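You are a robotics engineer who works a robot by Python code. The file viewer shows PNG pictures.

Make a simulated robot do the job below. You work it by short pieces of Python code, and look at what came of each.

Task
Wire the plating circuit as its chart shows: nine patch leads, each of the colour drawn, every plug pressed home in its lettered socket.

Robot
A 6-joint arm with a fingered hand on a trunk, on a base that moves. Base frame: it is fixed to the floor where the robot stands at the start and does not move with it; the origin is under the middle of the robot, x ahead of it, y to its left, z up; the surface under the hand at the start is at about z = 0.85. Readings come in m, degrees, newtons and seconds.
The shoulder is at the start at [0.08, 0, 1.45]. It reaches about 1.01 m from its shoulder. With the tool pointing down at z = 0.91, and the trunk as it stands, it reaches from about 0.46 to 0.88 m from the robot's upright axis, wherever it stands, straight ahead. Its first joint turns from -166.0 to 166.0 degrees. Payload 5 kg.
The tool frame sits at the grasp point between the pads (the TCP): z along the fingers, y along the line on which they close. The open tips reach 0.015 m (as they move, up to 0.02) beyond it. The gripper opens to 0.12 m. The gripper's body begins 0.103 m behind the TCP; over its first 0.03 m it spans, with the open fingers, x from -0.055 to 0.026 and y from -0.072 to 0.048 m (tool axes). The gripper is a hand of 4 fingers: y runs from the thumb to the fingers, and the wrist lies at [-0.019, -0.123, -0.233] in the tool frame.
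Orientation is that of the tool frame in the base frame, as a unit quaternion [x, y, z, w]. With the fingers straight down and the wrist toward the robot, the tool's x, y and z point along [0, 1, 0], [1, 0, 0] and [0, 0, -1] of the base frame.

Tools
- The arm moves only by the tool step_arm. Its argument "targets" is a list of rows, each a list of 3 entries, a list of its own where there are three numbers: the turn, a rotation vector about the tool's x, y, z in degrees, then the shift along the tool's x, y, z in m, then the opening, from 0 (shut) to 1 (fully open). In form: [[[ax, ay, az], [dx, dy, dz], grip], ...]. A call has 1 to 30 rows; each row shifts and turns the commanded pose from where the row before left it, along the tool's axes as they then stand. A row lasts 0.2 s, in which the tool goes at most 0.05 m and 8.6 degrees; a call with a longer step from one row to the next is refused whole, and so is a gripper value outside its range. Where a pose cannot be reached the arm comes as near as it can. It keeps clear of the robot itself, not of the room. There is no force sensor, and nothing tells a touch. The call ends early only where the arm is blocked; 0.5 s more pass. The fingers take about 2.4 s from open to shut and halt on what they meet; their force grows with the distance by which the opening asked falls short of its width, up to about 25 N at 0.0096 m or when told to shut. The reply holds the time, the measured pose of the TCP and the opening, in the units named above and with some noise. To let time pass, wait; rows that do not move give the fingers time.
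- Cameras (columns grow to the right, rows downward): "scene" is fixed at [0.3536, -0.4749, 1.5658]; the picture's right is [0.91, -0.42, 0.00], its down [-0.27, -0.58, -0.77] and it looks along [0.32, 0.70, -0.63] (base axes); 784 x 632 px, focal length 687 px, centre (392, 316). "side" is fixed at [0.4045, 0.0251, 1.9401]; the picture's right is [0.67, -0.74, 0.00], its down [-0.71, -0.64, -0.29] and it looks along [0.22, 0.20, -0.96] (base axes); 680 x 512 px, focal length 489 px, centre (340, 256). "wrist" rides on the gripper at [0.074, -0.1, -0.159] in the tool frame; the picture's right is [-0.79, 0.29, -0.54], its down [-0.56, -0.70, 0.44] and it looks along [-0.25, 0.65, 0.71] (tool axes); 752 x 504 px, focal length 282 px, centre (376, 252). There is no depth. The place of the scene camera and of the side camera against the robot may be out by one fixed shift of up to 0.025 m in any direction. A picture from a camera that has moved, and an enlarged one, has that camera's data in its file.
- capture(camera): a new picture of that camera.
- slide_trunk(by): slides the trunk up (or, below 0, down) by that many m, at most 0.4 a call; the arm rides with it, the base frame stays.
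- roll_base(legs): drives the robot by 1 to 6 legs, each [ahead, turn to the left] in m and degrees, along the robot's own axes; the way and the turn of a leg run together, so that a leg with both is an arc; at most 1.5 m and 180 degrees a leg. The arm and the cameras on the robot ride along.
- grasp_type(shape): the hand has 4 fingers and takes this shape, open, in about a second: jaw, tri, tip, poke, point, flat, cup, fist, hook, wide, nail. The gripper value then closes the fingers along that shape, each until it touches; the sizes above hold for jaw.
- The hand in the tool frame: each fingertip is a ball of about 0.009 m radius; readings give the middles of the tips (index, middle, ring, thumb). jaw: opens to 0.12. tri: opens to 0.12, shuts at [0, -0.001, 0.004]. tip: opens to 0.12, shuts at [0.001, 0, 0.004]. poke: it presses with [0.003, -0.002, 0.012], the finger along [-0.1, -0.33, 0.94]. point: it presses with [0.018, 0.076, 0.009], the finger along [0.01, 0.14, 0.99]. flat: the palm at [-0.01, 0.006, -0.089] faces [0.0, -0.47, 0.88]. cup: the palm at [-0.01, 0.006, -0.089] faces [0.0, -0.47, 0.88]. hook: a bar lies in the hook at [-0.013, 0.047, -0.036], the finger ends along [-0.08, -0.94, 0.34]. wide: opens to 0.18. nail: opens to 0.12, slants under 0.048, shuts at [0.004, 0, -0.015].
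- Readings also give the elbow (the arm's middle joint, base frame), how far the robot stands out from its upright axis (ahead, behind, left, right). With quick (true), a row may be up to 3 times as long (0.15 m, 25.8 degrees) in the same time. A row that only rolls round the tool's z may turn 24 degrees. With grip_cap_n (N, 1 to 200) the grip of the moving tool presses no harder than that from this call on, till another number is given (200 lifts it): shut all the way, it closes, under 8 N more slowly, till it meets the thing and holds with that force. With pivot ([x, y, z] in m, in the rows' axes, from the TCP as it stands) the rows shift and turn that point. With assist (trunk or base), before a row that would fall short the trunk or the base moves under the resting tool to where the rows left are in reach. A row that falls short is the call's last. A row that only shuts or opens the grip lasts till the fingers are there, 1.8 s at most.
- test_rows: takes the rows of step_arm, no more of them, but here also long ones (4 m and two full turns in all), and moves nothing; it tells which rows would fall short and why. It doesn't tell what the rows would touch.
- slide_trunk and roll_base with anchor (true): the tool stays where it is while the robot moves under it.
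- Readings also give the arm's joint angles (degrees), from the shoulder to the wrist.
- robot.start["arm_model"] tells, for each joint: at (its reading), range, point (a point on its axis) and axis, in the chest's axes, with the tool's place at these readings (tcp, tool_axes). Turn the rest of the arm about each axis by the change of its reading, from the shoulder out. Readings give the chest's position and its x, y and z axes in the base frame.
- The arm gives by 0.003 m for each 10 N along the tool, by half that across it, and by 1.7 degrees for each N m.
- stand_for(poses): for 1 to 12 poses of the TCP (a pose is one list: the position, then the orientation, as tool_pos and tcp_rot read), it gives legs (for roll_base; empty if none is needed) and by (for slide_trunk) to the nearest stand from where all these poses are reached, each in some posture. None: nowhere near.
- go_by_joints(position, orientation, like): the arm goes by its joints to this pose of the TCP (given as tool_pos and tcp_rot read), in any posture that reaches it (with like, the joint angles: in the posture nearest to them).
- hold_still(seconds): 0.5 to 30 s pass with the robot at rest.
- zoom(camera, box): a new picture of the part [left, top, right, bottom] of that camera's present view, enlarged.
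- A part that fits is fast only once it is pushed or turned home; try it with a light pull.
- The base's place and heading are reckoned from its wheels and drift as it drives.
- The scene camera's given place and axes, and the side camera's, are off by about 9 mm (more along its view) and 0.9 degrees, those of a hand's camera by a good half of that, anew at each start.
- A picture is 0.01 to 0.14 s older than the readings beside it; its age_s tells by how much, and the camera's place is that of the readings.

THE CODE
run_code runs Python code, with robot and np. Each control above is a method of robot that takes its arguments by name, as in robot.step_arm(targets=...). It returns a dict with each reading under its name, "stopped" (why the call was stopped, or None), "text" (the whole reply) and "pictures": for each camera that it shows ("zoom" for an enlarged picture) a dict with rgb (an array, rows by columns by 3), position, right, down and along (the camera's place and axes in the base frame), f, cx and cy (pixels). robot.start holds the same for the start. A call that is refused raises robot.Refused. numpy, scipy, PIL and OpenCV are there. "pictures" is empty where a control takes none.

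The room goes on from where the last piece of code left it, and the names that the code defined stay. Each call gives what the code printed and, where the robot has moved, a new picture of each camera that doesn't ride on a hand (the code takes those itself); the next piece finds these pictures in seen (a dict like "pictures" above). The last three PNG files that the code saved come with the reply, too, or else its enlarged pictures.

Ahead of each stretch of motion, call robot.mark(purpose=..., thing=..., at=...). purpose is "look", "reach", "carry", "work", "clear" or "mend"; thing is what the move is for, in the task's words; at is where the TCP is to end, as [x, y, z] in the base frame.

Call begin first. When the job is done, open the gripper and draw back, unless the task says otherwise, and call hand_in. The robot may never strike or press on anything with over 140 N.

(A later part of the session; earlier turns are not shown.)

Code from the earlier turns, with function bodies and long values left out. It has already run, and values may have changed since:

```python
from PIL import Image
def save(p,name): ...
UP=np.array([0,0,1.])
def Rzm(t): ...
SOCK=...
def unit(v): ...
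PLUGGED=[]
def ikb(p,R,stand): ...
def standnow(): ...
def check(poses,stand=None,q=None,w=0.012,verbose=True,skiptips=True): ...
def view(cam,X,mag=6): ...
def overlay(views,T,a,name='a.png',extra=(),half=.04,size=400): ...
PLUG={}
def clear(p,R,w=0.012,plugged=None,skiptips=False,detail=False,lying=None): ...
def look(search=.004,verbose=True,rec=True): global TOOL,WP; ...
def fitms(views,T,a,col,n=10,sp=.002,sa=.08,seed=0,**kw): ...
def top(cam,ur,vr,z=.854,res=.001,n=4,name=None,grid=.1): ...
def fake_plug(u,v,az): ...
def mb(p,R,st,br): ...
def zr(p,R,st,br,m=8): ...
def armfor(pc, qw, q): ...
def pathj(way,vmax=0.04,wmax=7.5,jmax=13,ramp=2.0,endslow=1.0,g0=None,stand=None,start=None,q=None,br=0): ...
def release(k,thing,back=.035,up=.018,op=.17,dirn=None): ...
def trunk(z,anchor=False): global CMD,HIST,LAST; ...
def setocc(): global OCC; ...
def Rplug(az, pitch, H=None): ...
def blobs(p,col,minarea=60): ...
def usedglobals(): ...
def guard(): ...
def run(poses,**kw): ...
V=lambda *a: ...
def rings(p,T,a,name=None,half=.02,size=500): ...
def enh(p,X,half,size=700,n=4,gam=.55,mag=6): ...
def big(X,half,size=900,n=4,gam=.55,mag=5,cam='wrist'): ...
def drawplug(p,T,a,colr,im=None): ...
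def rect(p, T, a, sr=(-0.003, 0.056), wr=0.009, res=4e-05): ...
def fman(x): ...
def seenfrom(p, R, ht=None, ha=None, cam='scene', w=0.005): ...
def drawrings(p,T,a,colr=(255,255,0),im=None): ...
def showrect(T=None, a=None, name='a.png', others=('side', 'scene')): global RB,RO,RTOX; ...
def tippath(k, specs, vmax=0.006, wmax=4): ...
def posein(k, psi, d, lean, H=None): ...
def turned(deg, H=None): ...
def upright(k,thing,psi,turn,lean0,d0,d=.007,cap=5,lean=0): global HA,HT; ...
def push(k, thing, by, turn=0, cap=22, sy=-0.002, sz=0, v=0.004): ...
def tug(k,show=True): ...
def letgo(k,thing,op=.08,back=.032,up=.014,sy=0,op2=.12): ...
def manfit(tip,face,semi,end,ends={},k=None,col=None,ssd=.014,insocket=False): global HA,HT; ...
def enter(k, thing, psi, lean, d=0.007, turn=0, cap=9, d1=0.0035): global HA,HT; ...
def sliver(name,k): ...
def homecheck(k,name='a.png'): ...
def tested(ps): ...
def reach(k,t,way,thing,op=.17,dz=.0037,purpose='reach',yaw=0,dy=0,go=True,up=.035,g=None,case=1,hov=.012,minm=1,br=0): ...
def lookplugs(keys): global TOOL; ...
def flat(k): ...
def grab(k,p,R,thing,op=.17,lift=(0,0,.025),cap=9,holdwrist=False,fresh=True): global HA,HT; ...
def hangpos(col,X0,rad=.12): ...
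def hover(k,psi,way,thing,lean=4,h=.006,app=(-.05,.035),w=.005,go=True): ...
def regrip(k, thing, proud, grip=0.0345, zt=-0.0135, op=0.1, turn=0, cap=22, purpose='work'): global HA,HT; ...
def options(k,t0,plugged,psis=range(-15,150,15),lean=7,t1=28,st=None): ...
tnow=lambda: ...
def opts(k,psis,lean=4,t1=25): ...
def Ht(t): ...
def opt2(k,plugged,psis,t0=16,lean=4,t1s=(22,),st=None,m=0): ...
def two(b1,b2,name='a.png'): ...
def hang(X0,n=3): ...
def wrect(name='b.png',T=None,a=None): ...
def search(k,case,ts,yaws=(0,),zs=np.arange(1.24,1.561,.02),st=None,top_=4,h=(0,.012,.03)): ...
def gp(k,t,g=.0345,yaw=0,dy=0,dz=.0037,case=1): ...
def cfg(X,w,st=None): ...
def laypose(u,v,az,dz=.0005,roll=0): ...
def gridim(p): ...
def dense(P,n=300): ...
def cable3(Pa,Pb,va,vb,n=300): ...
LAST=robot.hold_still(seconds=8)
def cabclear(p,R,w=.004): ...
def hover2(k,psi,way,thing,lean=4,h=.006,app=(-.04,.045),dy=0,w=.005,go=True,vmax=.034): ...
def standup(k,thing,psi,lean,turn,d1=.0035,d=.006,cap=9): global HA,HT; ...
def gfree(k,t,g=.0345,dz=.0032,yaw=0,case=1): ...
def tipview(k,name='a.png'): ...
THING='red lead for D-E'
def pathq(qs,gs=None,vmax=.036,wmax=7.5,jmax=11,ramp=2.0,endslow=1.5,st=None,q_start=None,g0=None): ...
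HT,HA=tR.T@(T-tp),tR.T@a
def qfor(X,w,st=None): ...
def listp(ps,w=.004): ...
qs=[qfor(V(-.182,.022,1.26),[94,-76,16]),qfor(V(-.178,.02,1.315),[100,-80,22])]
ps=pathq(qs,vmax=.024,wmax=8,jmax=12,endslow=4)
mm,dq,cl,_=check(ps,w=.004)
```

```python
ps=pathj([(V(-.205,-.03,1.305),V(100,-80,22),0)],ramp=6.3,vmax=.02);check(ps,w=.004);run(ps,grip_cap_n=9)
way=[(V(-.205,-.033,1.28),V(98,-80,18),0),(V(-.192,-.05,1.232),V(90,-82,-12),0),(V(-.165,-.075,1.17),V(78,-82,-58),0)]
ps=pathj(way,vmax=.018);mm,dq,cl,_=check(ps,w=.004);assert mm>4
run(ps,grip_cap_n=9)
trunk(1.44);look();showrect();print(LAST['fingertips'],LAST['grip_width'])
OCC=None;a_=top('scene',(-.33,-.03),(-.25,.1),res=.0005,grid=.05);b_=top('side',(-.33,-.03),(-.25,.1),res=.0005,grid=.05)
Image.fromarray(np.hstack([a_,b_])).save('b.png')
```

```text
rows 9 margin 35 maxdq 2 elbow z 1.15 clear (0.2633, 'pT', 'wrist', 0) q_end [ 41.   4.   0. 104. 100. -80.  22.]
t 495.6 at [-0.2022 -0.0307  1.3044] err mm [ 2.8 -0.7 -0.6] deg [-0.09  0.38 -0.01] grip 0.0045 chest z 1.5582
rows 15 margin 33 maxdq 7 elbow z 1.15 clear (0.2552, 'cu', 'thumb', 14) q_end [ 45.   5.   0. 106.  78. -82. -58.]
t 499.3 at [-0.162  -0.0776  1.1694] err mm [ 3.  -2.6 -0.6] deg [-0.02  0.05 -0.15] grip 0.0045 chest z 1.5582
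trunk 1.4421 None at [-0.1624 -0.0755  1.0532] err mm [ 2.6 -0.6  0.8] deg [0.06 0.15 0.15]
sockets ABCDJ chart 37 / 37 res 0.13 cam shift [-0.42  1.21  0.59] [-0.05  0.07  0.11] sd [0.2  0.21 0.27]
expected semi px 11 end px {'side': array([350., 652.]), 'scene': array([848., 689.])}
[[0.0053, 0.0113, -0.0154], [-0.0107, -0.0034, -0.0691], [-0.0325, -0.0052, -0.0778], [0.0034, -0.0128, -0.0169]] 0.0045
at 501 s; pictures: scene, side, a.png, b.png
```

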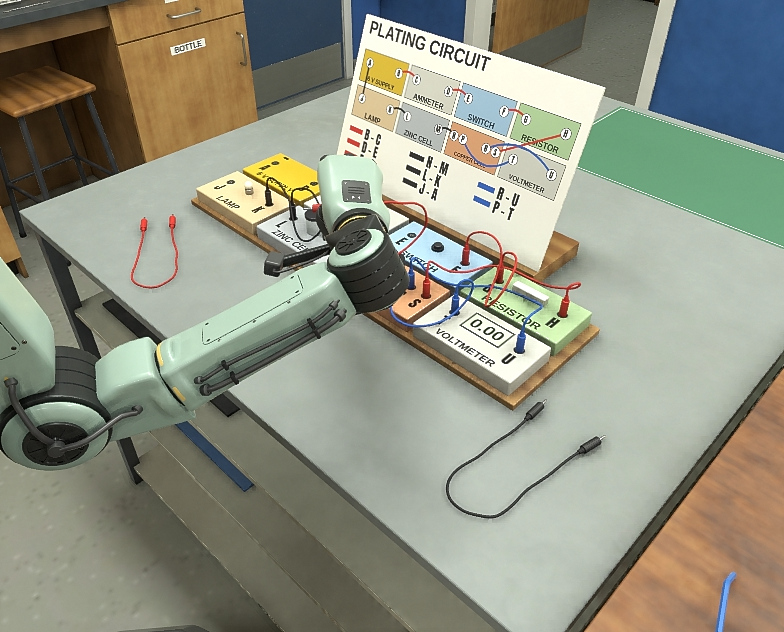

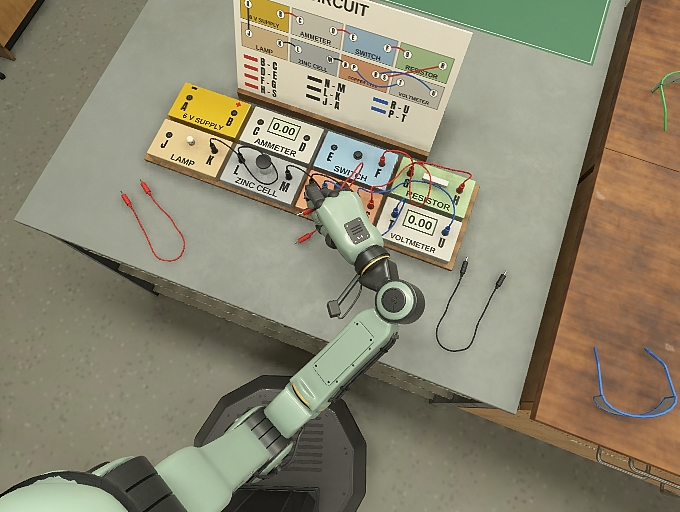

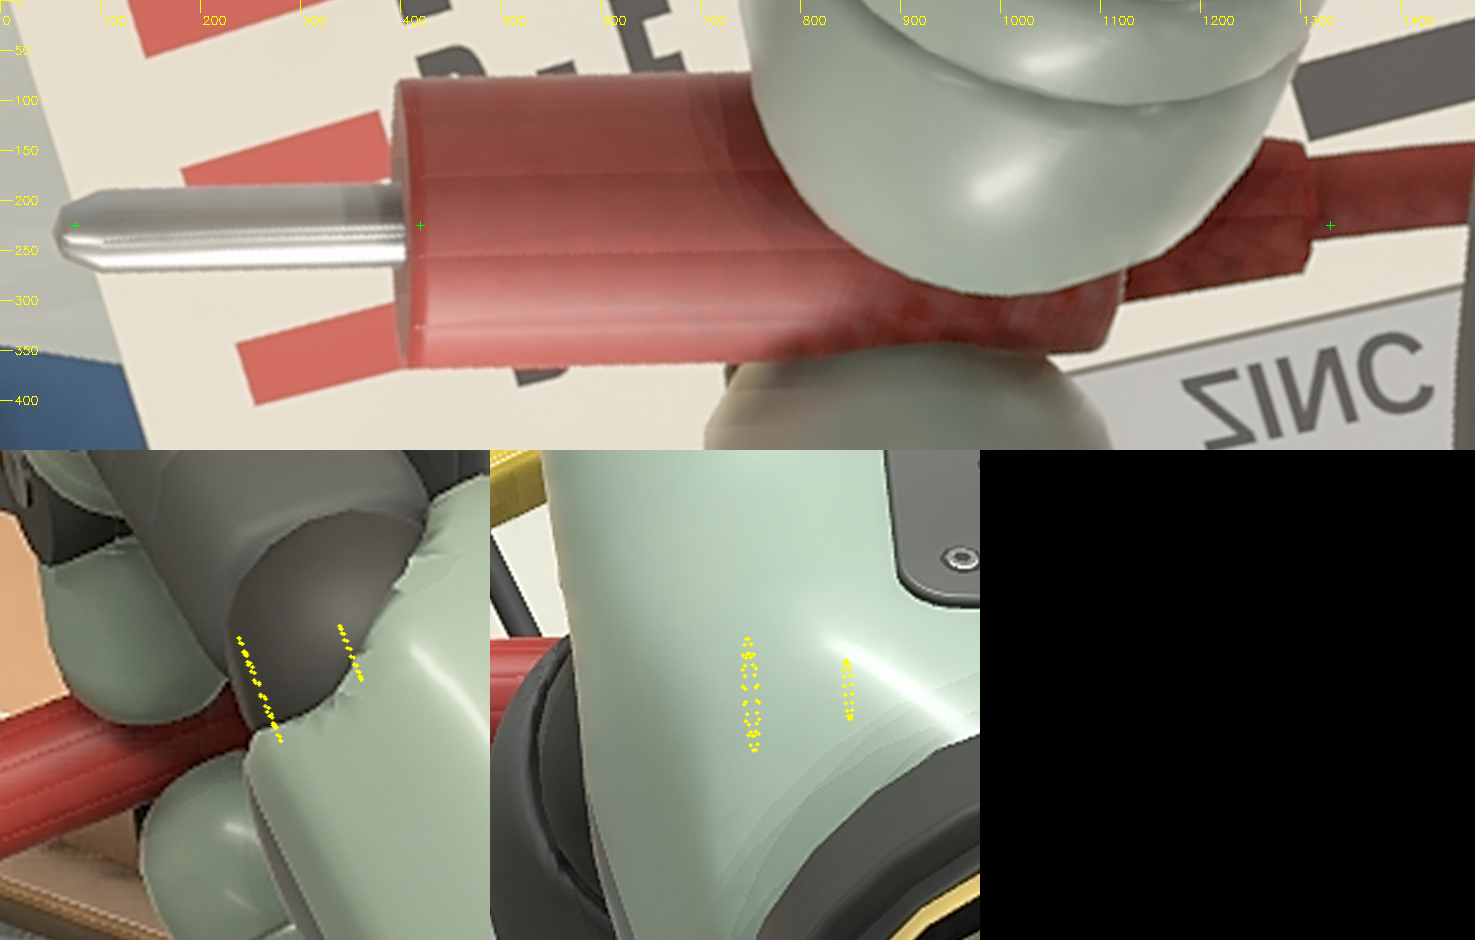

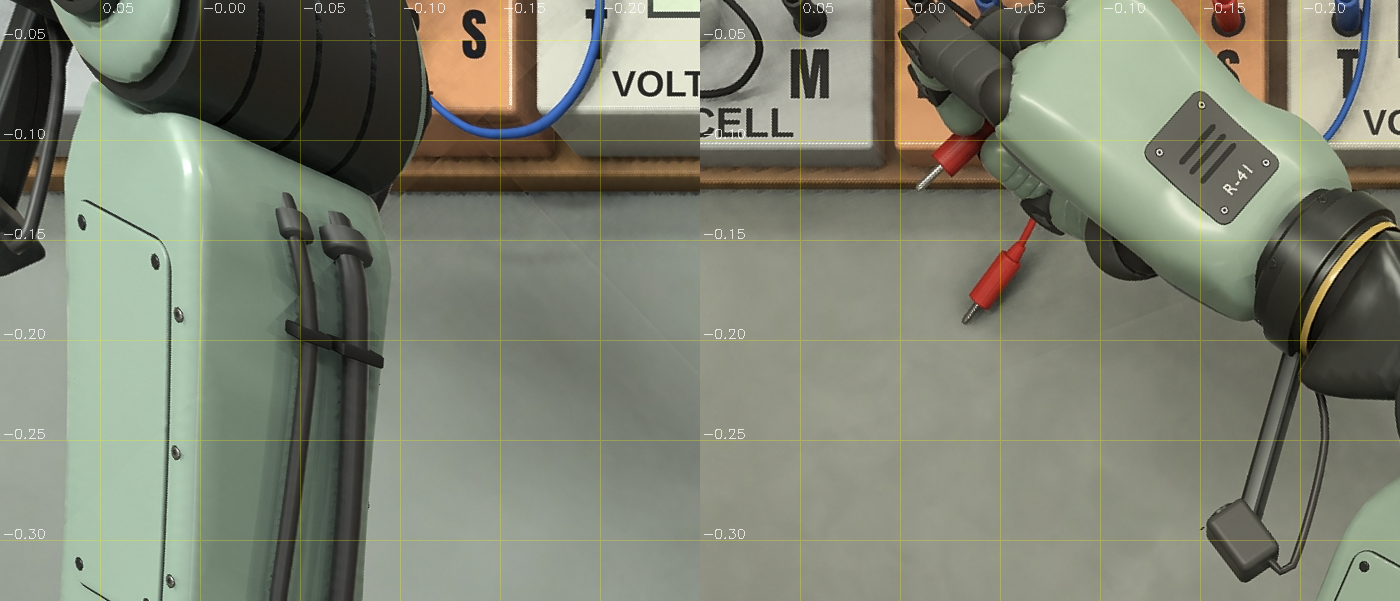

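```python
manfit((54,231),(405,222),15,(1310,206),{},col='R')
PLUG['R2a']=(V(-.192,-.031,.852),unit(V(-.72,.5,-.48)))
opts('E',(45,),lean=10,t1=28)
way=[(V(-.08,-.065,1.035),None,0)]
ps=hover2('E',45,way,THING,lean=10,app=(-.02,.055),go=False)
print(np.round([a_+b_@V(.076,-.112,-.168) for a_,b_,_ in ps],3)[::2])
```

```text
res max 1.7 [28, 17] in hand [ 0.0371 -0.0033 -0.0032] [ 0.9725 -0.0599  0.2249] t=13.0 tips [13.4 13. ] sd [0.4 0.3 0.2] 
45 [(0.0134, 'pM', 'palm'), (0.0189, 'mod', 'cam')] [(0.0101, 'pM', 'palm'), (0.0162, 'pN', 'thumb')] 54 55
rows 18 margin 34 maxdq 11 elbow z 1.04 clear (0.0216, 'pM', 'palm', 17) q_end [  5.  19.   0.  71. -49. -25. -21.]
0 [-0.189 -0.055  1.057] (0.1549, 'cu', 'thumb') {}
1 [-0.174 -0.052  1.053] (0.1465, 'cu', 'thumb') {}
2 [-0.153 -0.047  1.047] (0.1349, 'cu', 'thumb') {}
3 [-0.13  -0.042  1.039] (0.1229, 'cu', 'thumb') {}
4 [-0.106 -0.037  1.03 ] (0.1093, 'pP', 'thumb') {}
5 [-0.081 -0.032  1.021] (0.0969, 'pP', 'thumb') {}
6 [-0.054 -0.026  1.01 ] (0.0852, 'pP', 'thumb') {}
7 [-0.027 -0.02   1.   ] (0.0766, 'pP', 'thumb') {}
8 [-0.002 -0.015  0.988] (0.0724, 'pP', 'thumb') {}
9 [ 0.019 -0.012  0.976] (0.0726, 'pP', 'thumb') {}
10 [ 0.034 -0.012  0.964] (0.0725, 'pN', 'thumb') {}
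11 [ 0.042 -0.014  0.952] (0.064, 'pN', 'thumb') {}
12 [ 0.047 -0.02   0.94 ] (0.0558, 'pN', 'thumb') {}
13 [ 0.05  -0.027  0.929] (0.0484, 'pN', 'thumb') {}
14 [ 0.052 -0.032  0.916] (0.0385, 'pM', 'palm') {}
15 [ 0.054 -0.034  0.905] (0.0286, 'pM', 'palm') {}
16 [ 0.055 -0.035  0.899] (0.0234, 'pM', 'palm') {}
17 [ 0.055 -0.035  0.896] (0.0216, 'pM', 'palm') {}
[[-0.337 -0.181  1.107]
 [-0.315 -0.142  1.117]
 [-0.282 -0.091  1.112]
 [-0.238 -0.039  1.089]
 [-0.192  0.004  1.052]
 [-0.159  0.025  1.008]
 [-0.148  0.022  0.969]
 [-0.143  0.01   0.938]
 [-0.141  0.007  0.921]]
at 501 s; pictures: 4078_zoom.png, 4079_zoom.png
```

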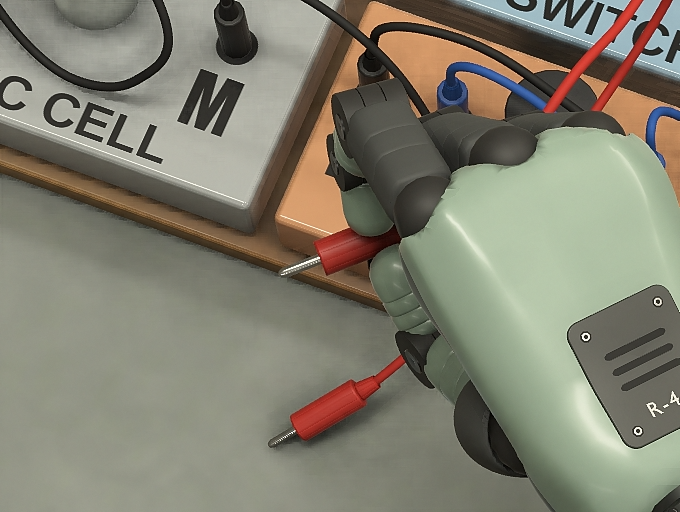

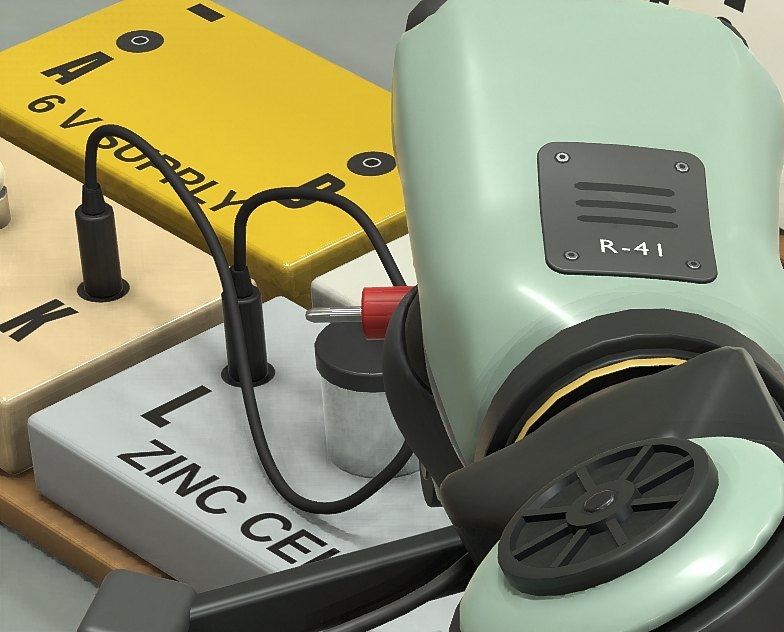

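```python
hover2('E',45,way,THING,lean=10,app=(-.02,.055));save(WP,'b.png')
```

```text
rows 18 margin 34 maxdq 11 elbow z 1.04 clear (0.0216, 'pM', 'palm', 17) q_end [  5.  19.   0.  71. -49. -25. -21.]
t 505.2 at [ 0.0668 -0.0479  0.9279] err mm [-1.3 -1.4 -1.6] deg [-0.19  0.14  0.08] grip 0.0044 chest z 1.442
sockets - chart 61 / 61 res 0.23 cam shift [-0.43  0.61  0.92] [-0.08 -0.06 -0.08] sd [0.07 0.13 0.13]
expected semi px 16 end px {'side': array([263., 629.]), 'scene': array([758., 598.])}
at 505 s; pictures: scene, side, a.png, b.png
```

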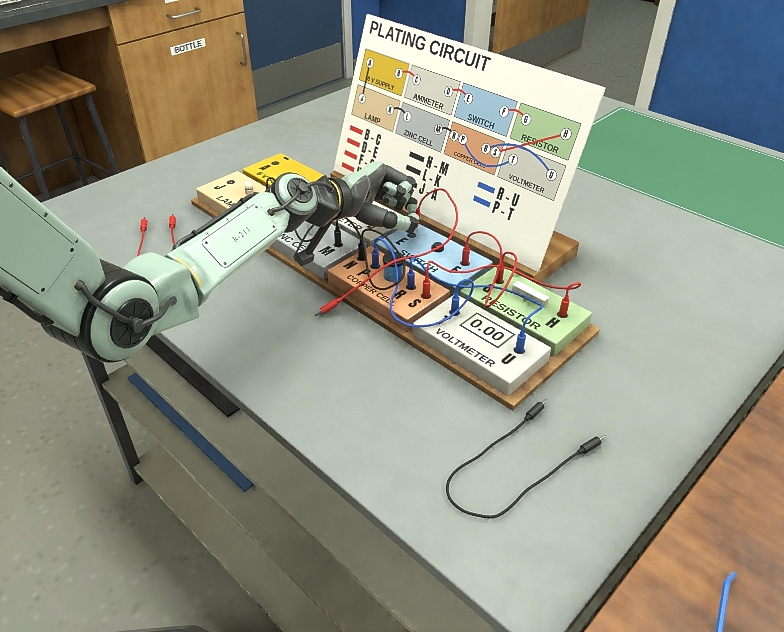

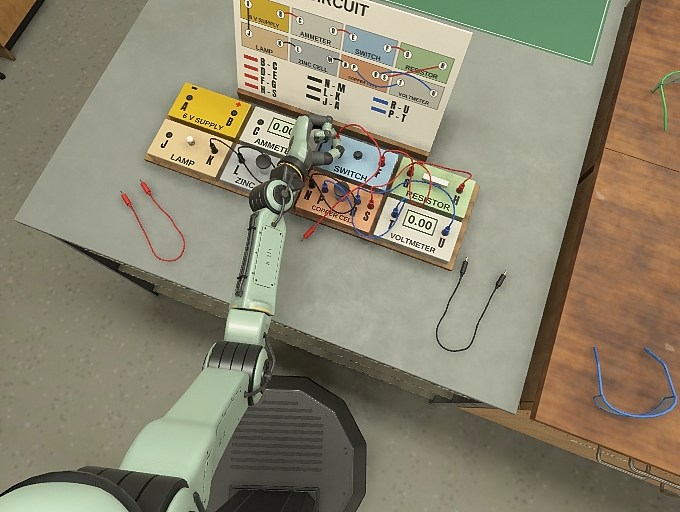

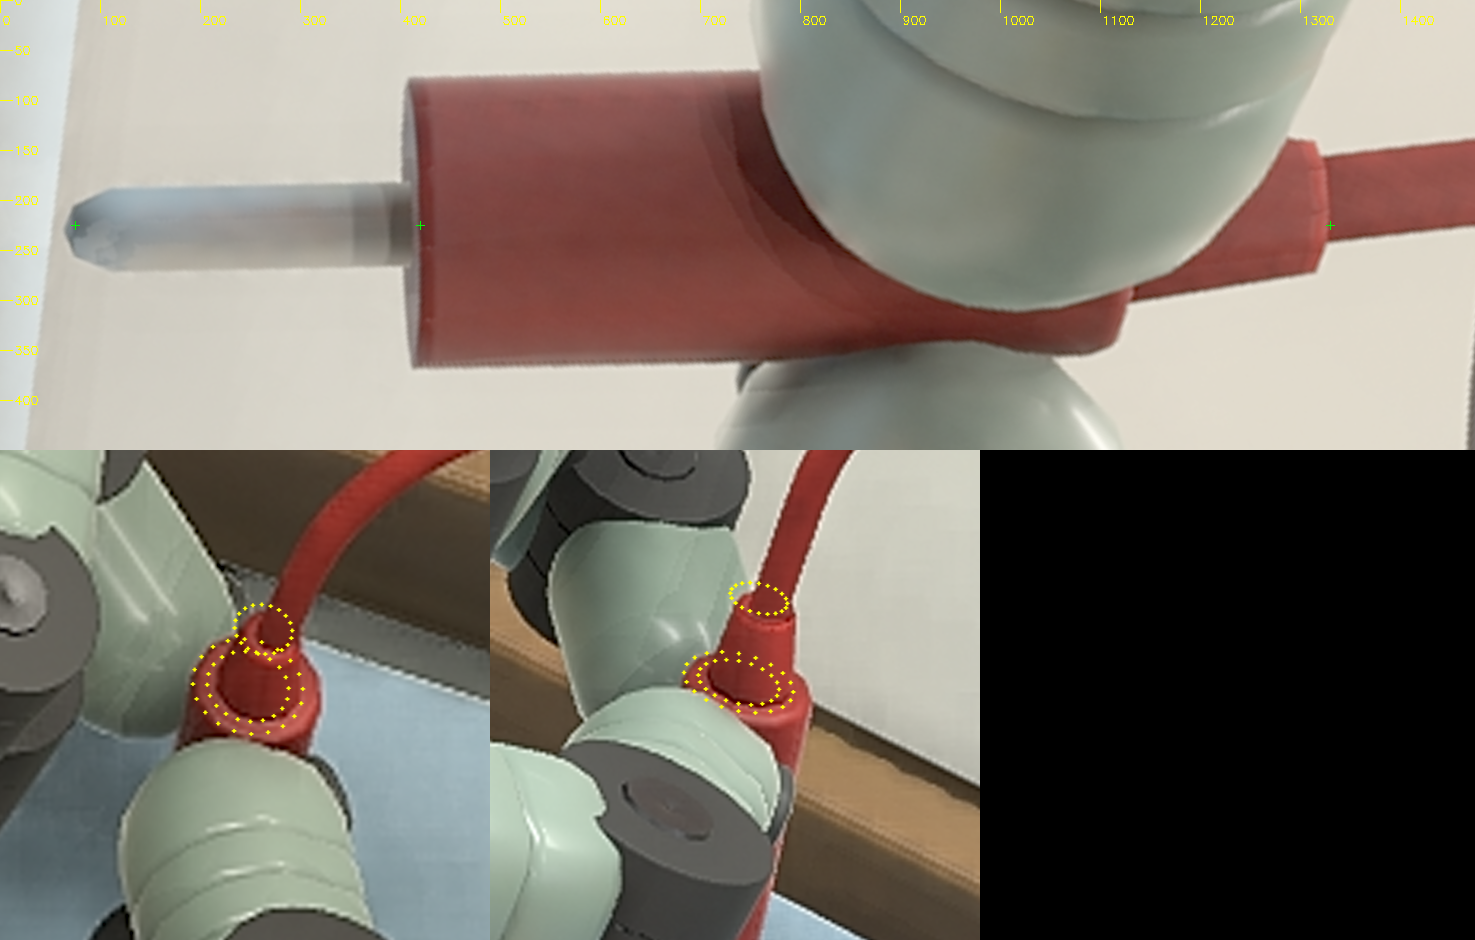

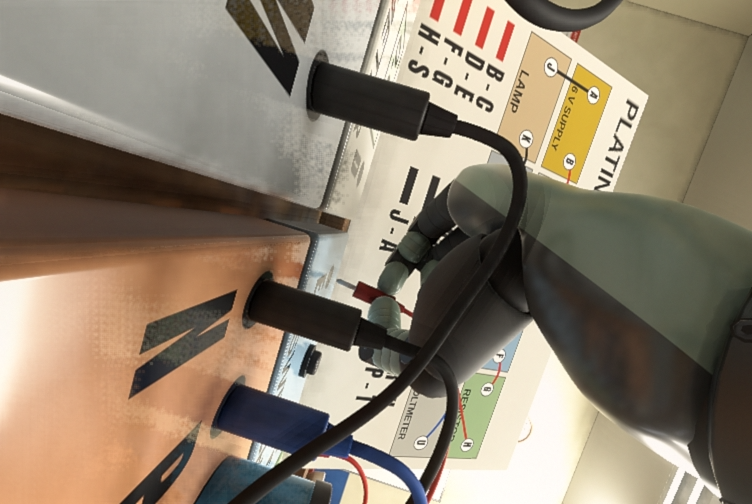

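```python
manfit((65,230),(417,222),15,(1320,205),{'side':(271,635),'scene':(765,606)},k='E',col='R')
OCC=None;tipview('E')
```

```text
res max 1.6 [17, 15] in hand [ 0.0371 -0.0026 -0.0023] [ 0.9727 -0.0356  0.2292] t=13.3 tips [13.8 13.2] sd [0.5 0.2 0.1] ('rel', array([ 0.88, -0.87,  5.11]), 'lean', array([-6.1,  7.9]))
at 505 s; pictures: a.png
```

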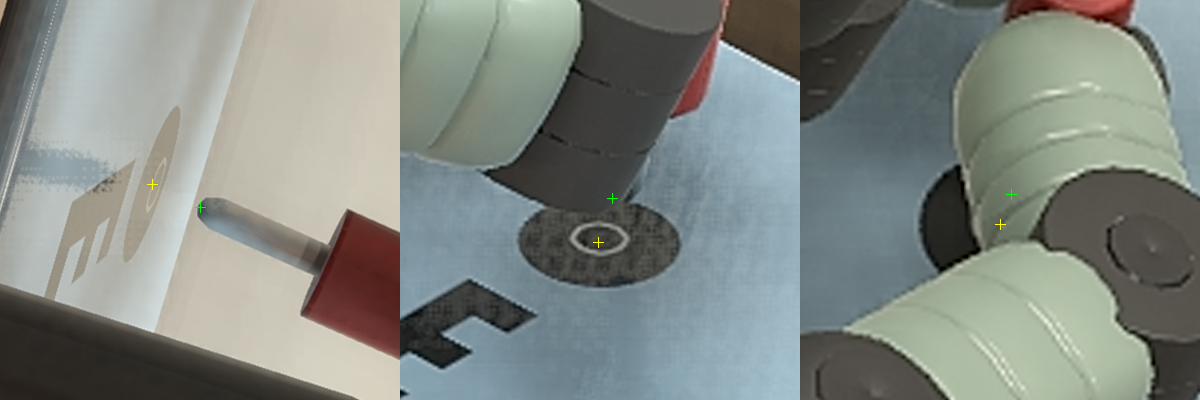

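```python
enter('E',THING,45,9.5,d=.003,d1=.003)
showrect()
```

```text
rows 5 margin 54 maxdq 1 elbow z 1.07 clear (0.0122, 'pM', 'palm', 4) q_end [  5.  19.   0.  69. -51. -25. -20.]
t 506.7 at [ 0.068  -0.0455  0.9213] err mm [ 1.4 -0.1  1.2] deg [ 0.25  0.01 -0.16] grip 0.0043 chest z 1.442
give mm 1.4 [0.0053, 0.0113, -0.0154] [0.0034, -0.0128, -0.0169]
sockets - chart 52 / 52 res 0.24 cam shift [ 1.58  0.18 -0.01] [ 0.03  0.03 -0.08] sd [0.08 0.17 0.13]
rel if unslipped [ 0.06  0.93 -2.31] [-6.6  6.8]
expected semi px -16 end px {'side': array([244., 637.]), 'scene': array([738., 598.])}
expected semi px 13 end px {'side': array([262., 630.]), 'scene': array([757., 598.])}
at 507 s; pictures: scene, side, a.png
```

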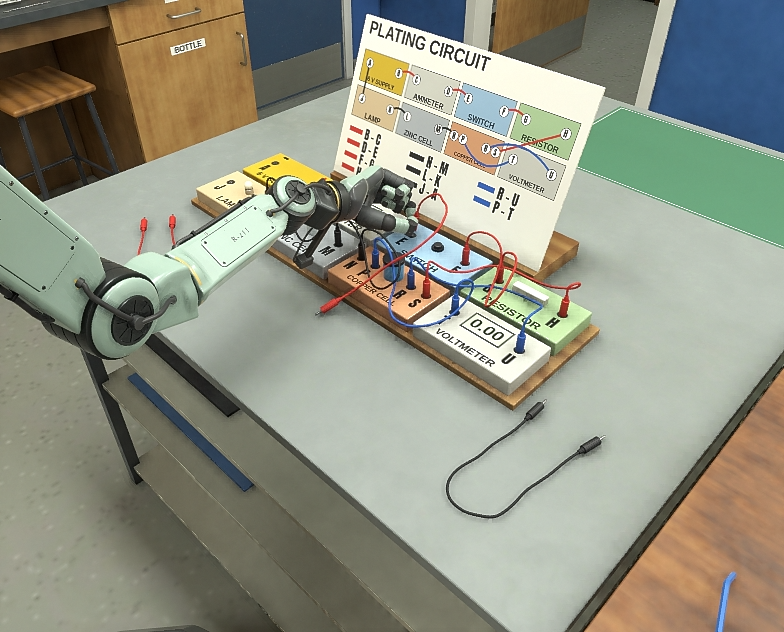

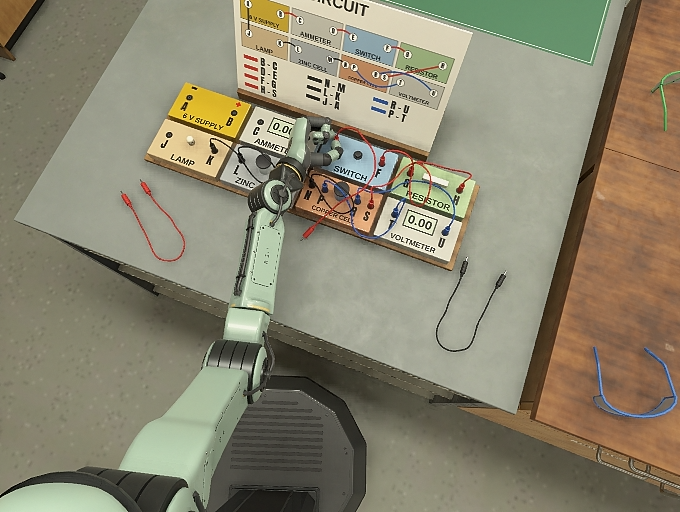

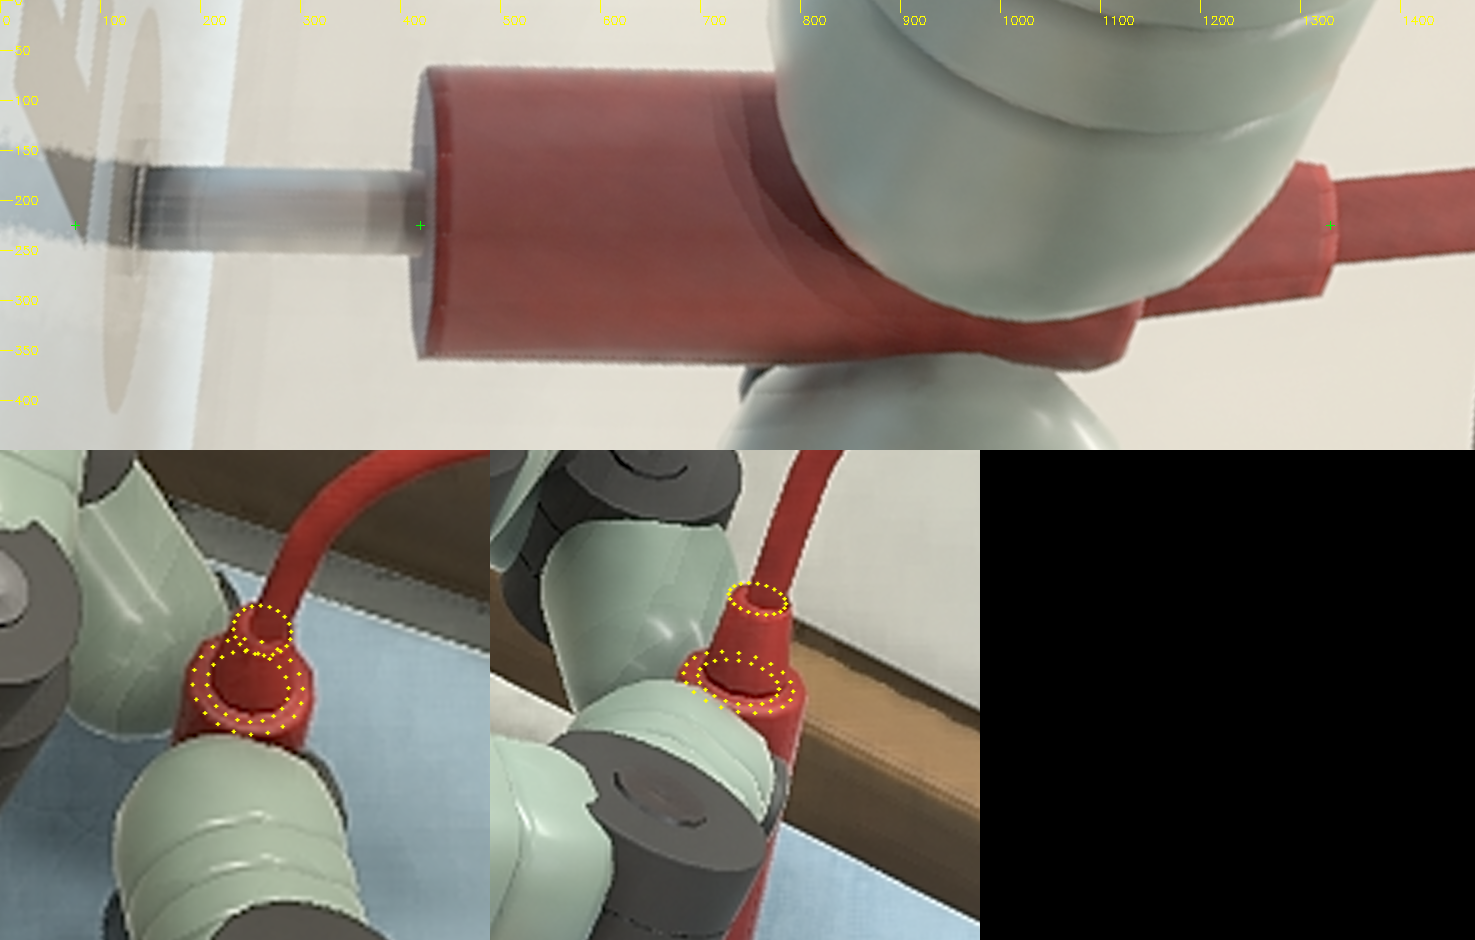

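```python
standup('E',THING,45,9.5,13.5)
```

```text
rows 5 margin 54 maxdq 5 elbow z 1.07 clear (0.0113, 'pM', 'palm', 1) q_end [  5.  19.   0.  71. -40. -27. -29.]
t 507.9 at [ 0.0623 -0.0421  0.9169] err mm [-0.1 -0.2  0.7] deg [ 0.21 -0.22  0.04] grip 0.0043 chest z 1.442
give mm -0.5 [0.0053, 0.0113, -0.0154] [0.0034, -0.0128, -0.0169]
sockets - chart 53 / 53 res 0.17 cam shift [0.63 0.13 0.64] [-0.09 -0.11 -0.06] sd [0.08 0.21 0.17]
rel if unslipped [-0.66 -0.17 -5.28] [ 0.4 -0.1]
expected semi px -22 end px {'side': array([244., 637.]), 'scene': array([738., 598.])}
at 508 s; pictures: scene, side, a.png
```

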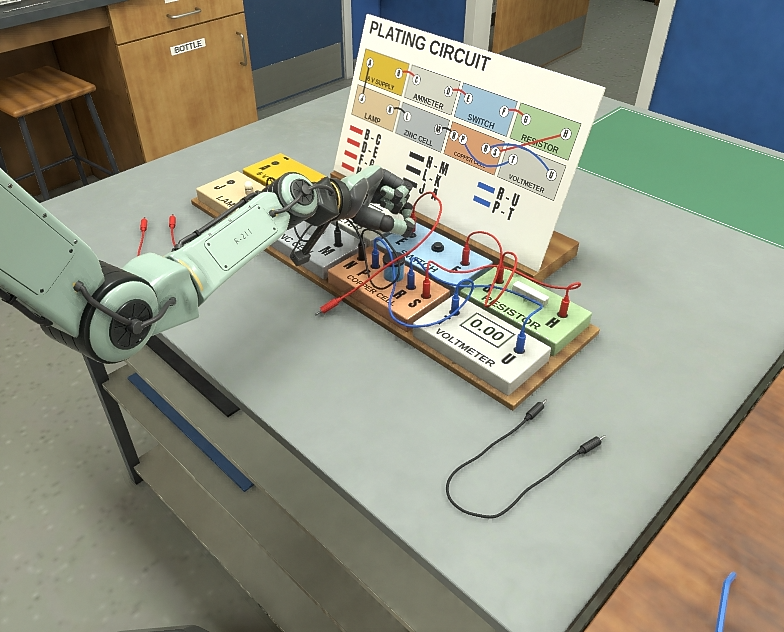

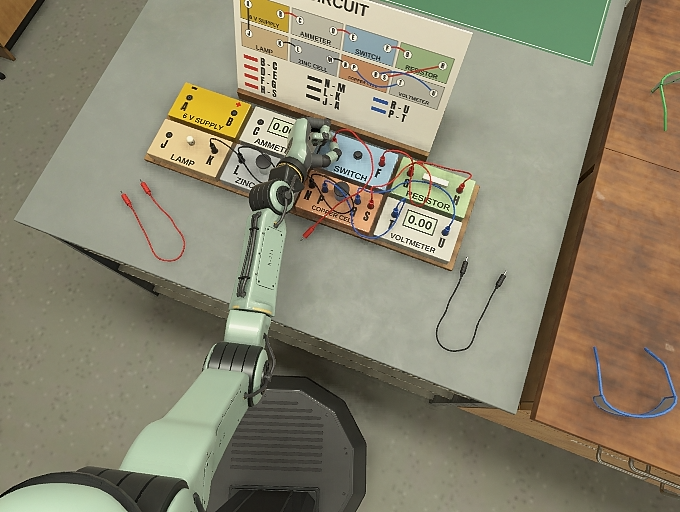

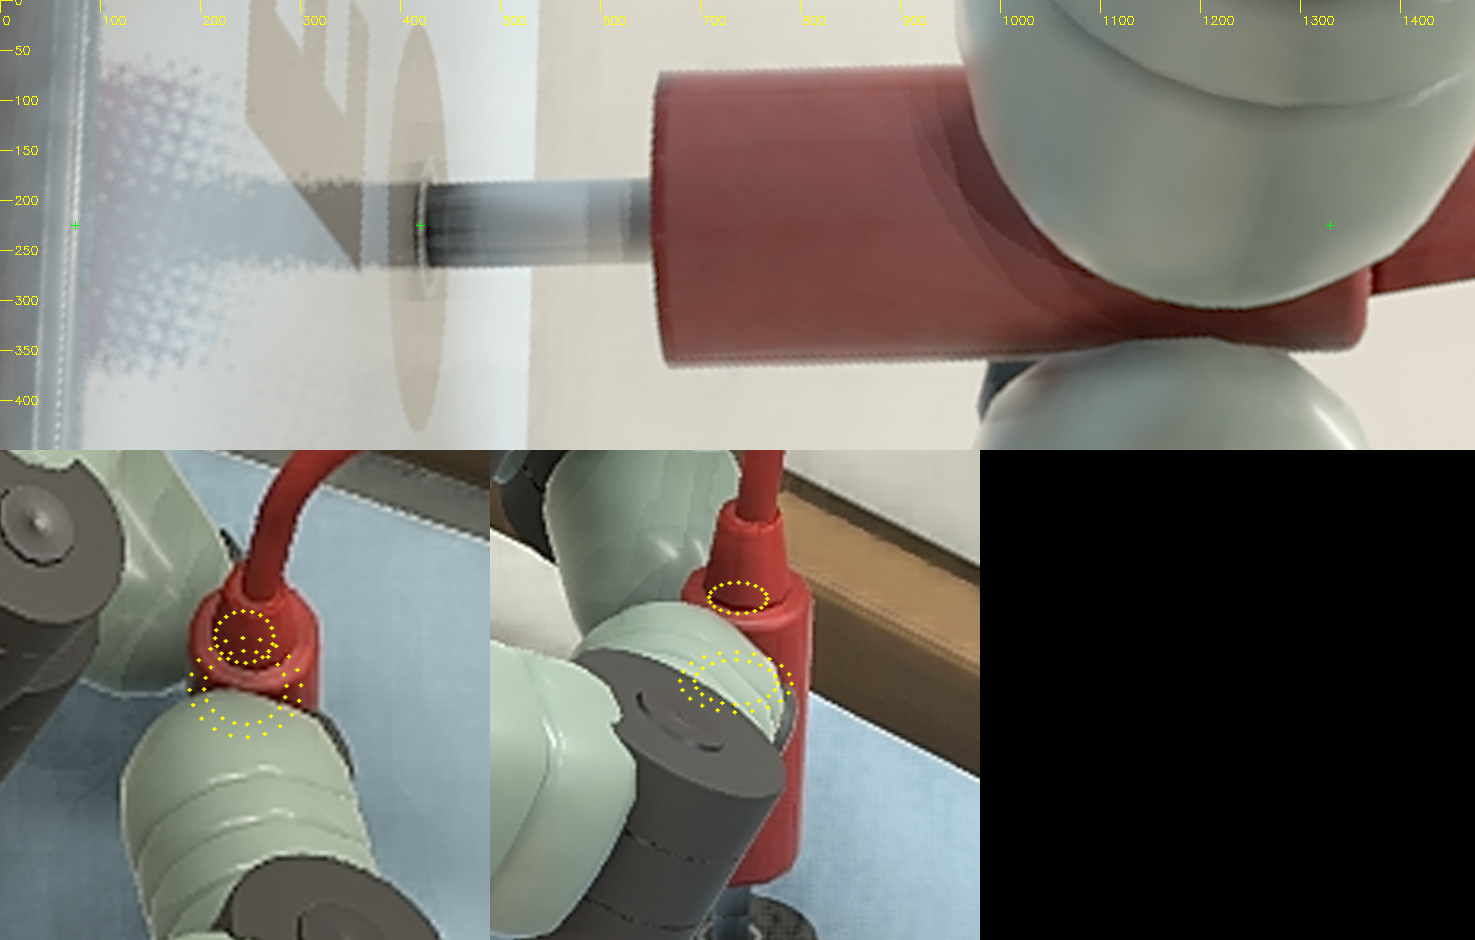

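```python
push('E',THING,.016,turn=2,sy=-.001,sz=-.001)
look();showrect(SOCK['E']-UP*.0138,-UP)
```

```text
rows 7 margin 54 maxdq 0 elbow z 1.07 clear (0.0044, 'mod', 'index', 6) q_end [  6.  19.   0.  69. -39. -26. -28.]
cam []
t 509.6 at [ 0.0621 -0.0405  0.905 ] err mm [1.2 1.3 5.1] deg [ 0.24 -0.18 -0.02] grip 0.0026 chest z 1.4429
give mm 4.4 [0.0047, 0.0094, -0.0143] [0.0012, -0.0116, -0.0173]
sockets - chart 51 / 51 res 0.25 cam shift [ 0.95  0.2  -0.05] [-0.03 -0.02 -0.01] sd [0.09 0.23 0.17]
expected semi px -18 end px {'side': array([244., 637.]), 'scene': array([738., 598.])}
at 510 s; pictures: scene, side, a.png
```

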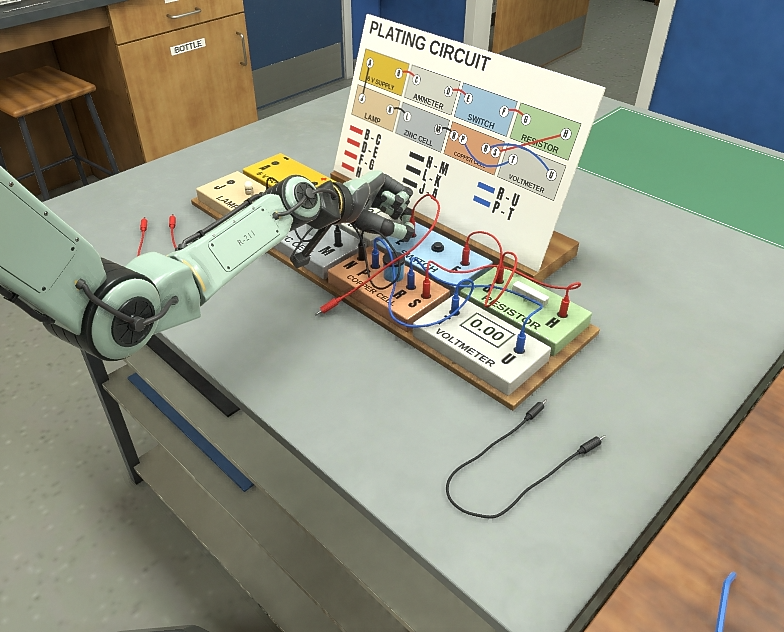

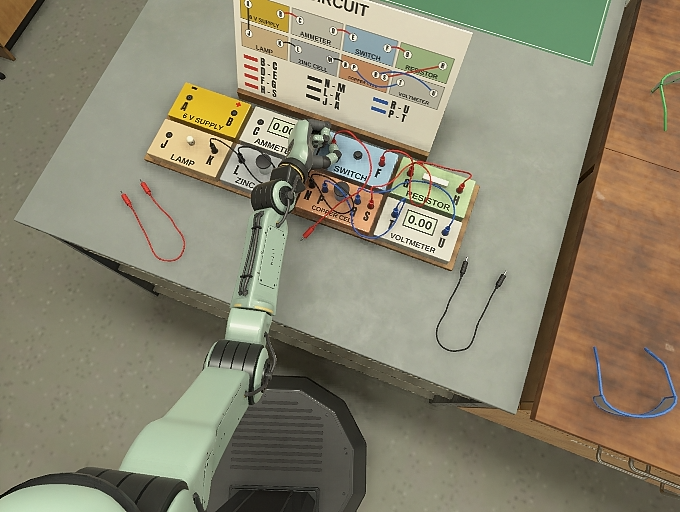

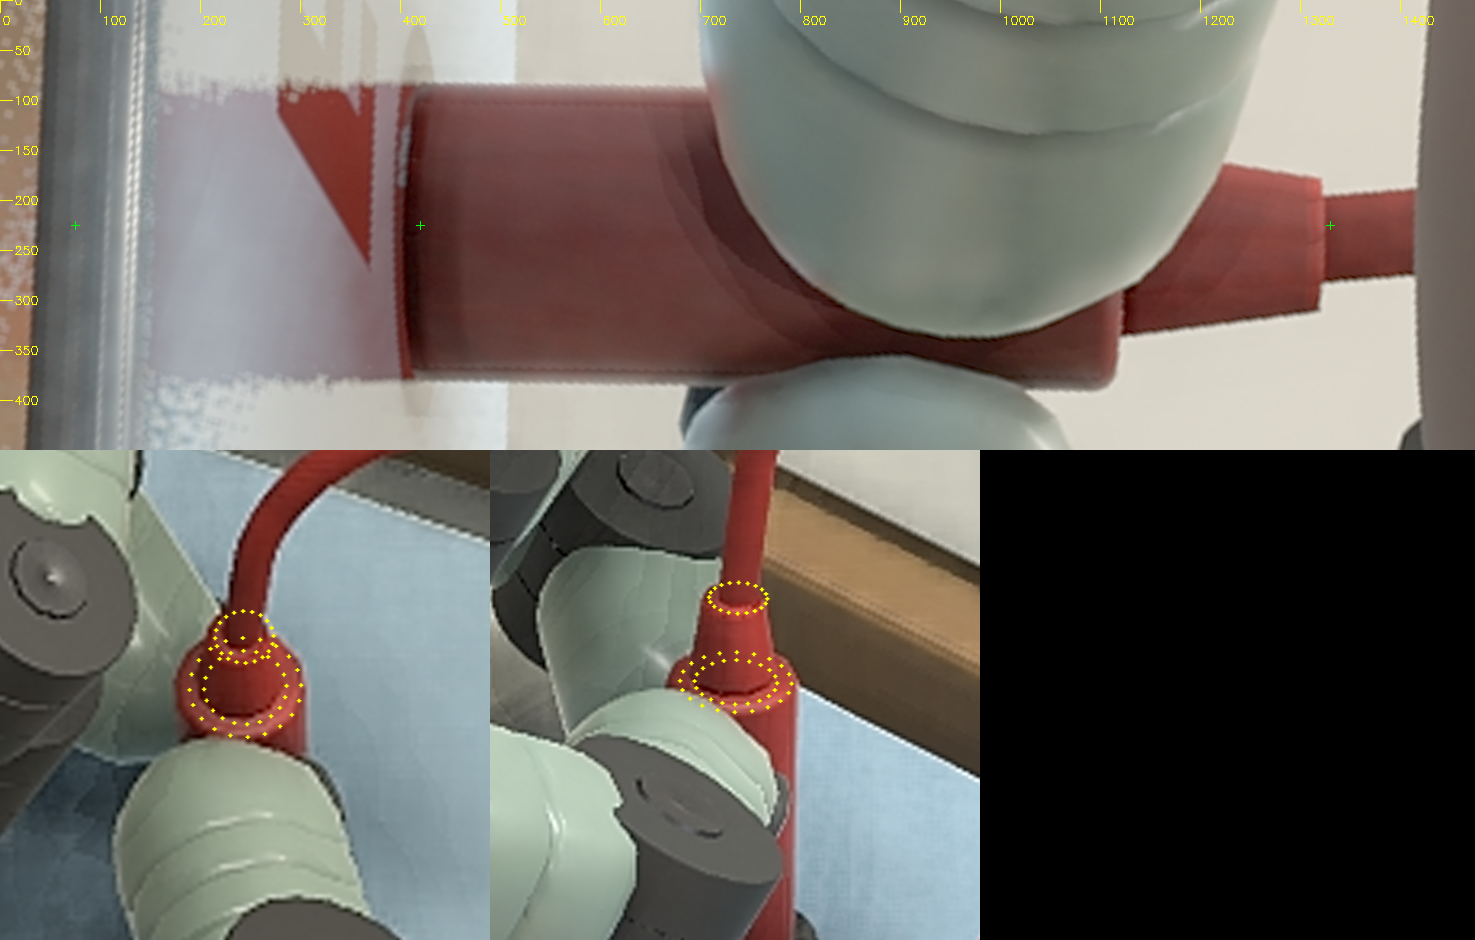

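```python
tug('E',show=False);homecheck('E')
setocc();T,a=PLUG['R2a'];vs=[view(c,T-a*.02,6) for c in('scene','side')];PLUG['R2a']=fitms(vs,T,a,'R',n=10,flat=False,prior=(.01,.3));overlay(vs,*PLUG['R2a'],'b.png',half=.035,size=350)
st=standnow()
for t in(12,19):
    p,R=gfree('R2a',t);so=ikb(p,R,st)
    print(t,zr(p,R,st,0),np.round(np.degrees(so[0])) if so else None,clear(p,R,.02,detail=True)[:3])
OCC=None;save(view('scene',V(-.06,-.06,.92),3.5),'c.png')
```

```text
t 510.5 at [ 0.0612 -0.0401  0.9062] err mm [0.2 1.7 0.4] deg [ 0.16  0.06 -0.12] grip 0.0019 chest z 1.4426
hand rose mm 1.2 [0.0047, 0.0094, -0.0143] [0.0013, -0.0121, -0.0168]
sockets - chart 52 / 52 res 0.18 cam shift [ 0.59  0.43 -0.88] [ 0.02 -0.07  0.02] sd [0.09 0.23 0.17]
expected semi px -19 end px {}
energy [np.float64(8.8), np.float64(8.0), np.float64(6.6), np.float64(4.2), np.float64(3.1)] tip spread mm [0.32 0.2  0.2 ]
plug tip [-0.1849 -0.0375  0.8469] axis [-0.7634  0.4243 -0.4871] inl [21, 22] sd mm [0.1  0.06 0.1 ]
12 124-156 [ 23.   4.   0.  99.  27. -74. -71.] [(0.0053, 'mod', 'ring'), (0.0066, 'table', 'index'), (0.016, 'board', 'index')]
19 126-156 [ 24.   8.   0.  96.  30. -79. -69.] [(-0.0, 'mod', 'ring'), (0.0067, 'table', 'index'), (0.0155, 'board', 'index')]
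at 511 s; pictures: scene, side, a.png, b.png, c.png
```

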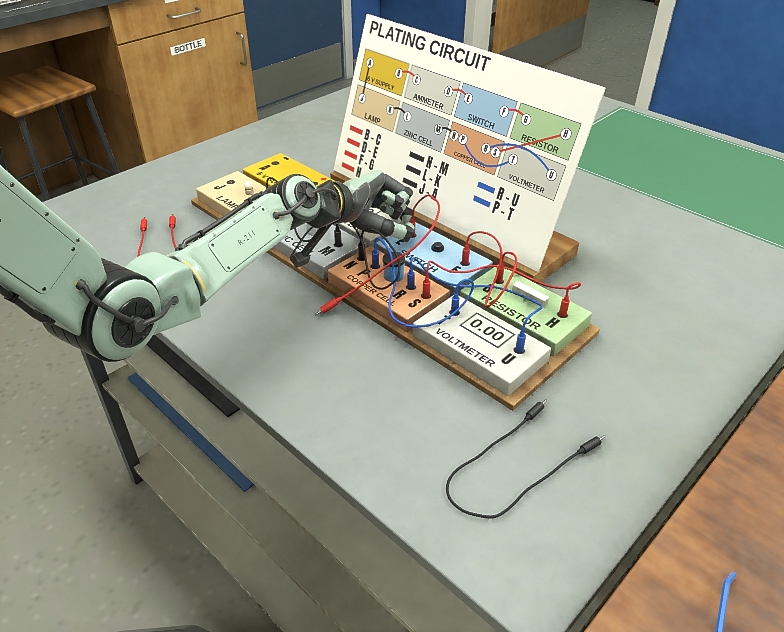

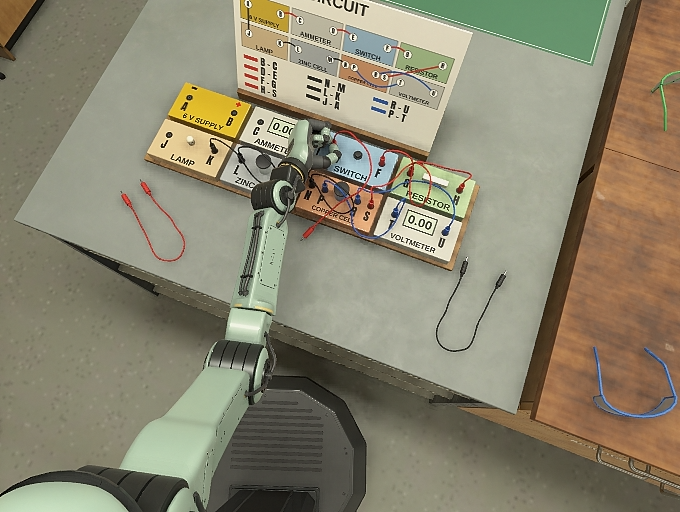

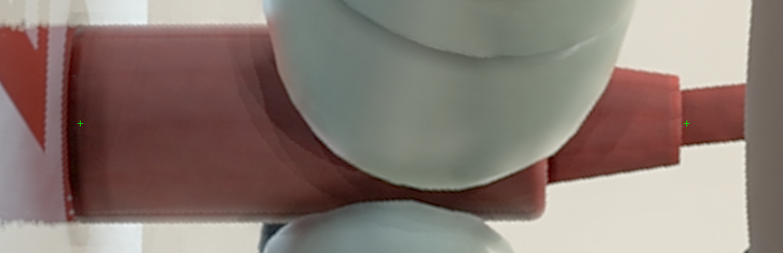

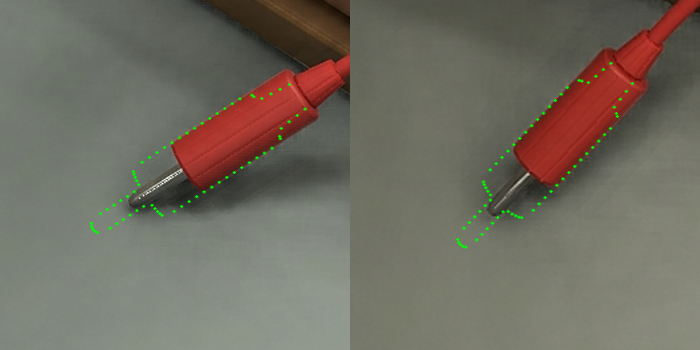

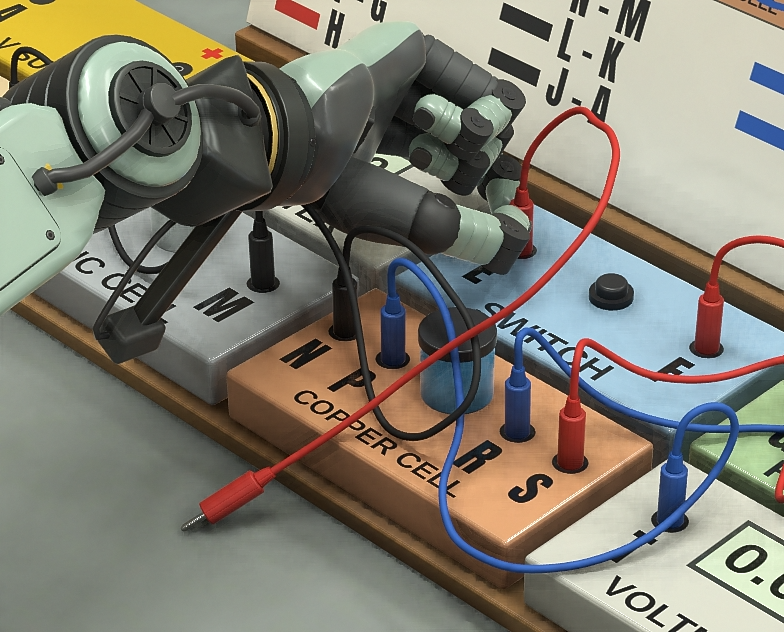

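```python
def lean_fit(k,T,a,cams=('scene','side'),n=8,name='a.png'):
    vs=[view(c,T-a*.02,4 if c=='wrist' else 6) for c in cams];PLUG[k]=fitms(vs,T,a,k[0],n=n,flat=False,prior=(.01,.3));overlay(vs,*PLUG[k],name,half=.035,size=350)
setocc();T,a=PLUG['R2a'];lean_fit('R2a',T-a*.011,a)
st=standnow()
for t in(8,12,16,19):
  for yaw in(0,):
    p,R=gfree('R2a',t,yaw=yaw);so=ikb(p,R,st)
    print(t,zr(p,R,st,0),np.round(np.degrees(so[0])) if so else None,clear(p,R,.02,detail=True)[:3])
```

```text
energy [np.float64(90.3), np.float64(90.3), np.float64(90.2), np.float64(90.2), np.float64(90.2)] tip spread mm [0. 0. 0.]
plug tip [-0.1781 -0.0416  0.8515] axis [-0.7708  0.42   -0.479 ] inl [62, 57] sd mm [0.03 0.03 0.05]
8 124-156 [ 23.   4.   0. 100.  27. -71. -73.] [(0.0078, 'mod', 'ring'), (0.011, 'table', 'index'), (0.0114, 'board', 'index')]
12 124-156 [ 23.   6.   0.  98.  28. -75. -71.] [(0.0051, 'mod', 'ring'), (0.011, 'table', 'index'), (0.0112, 'board', 'index')]
16 124-156 [ 24.   8.   0.  96.  29. -78. -70.] [(0.0024, 'mod', 'ring'), (0.011, 'board', 'index'), (0.0111, 'table', 'index')]
19 126-156 [ 25.   9.   0.  94.  31. -81. -69.] [(0.0004, 'mod', 'ring'), (0.0109, 'board', 'index'), (0.0111, 'table', 'index')]
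at 511 s; pictures: a.png
```

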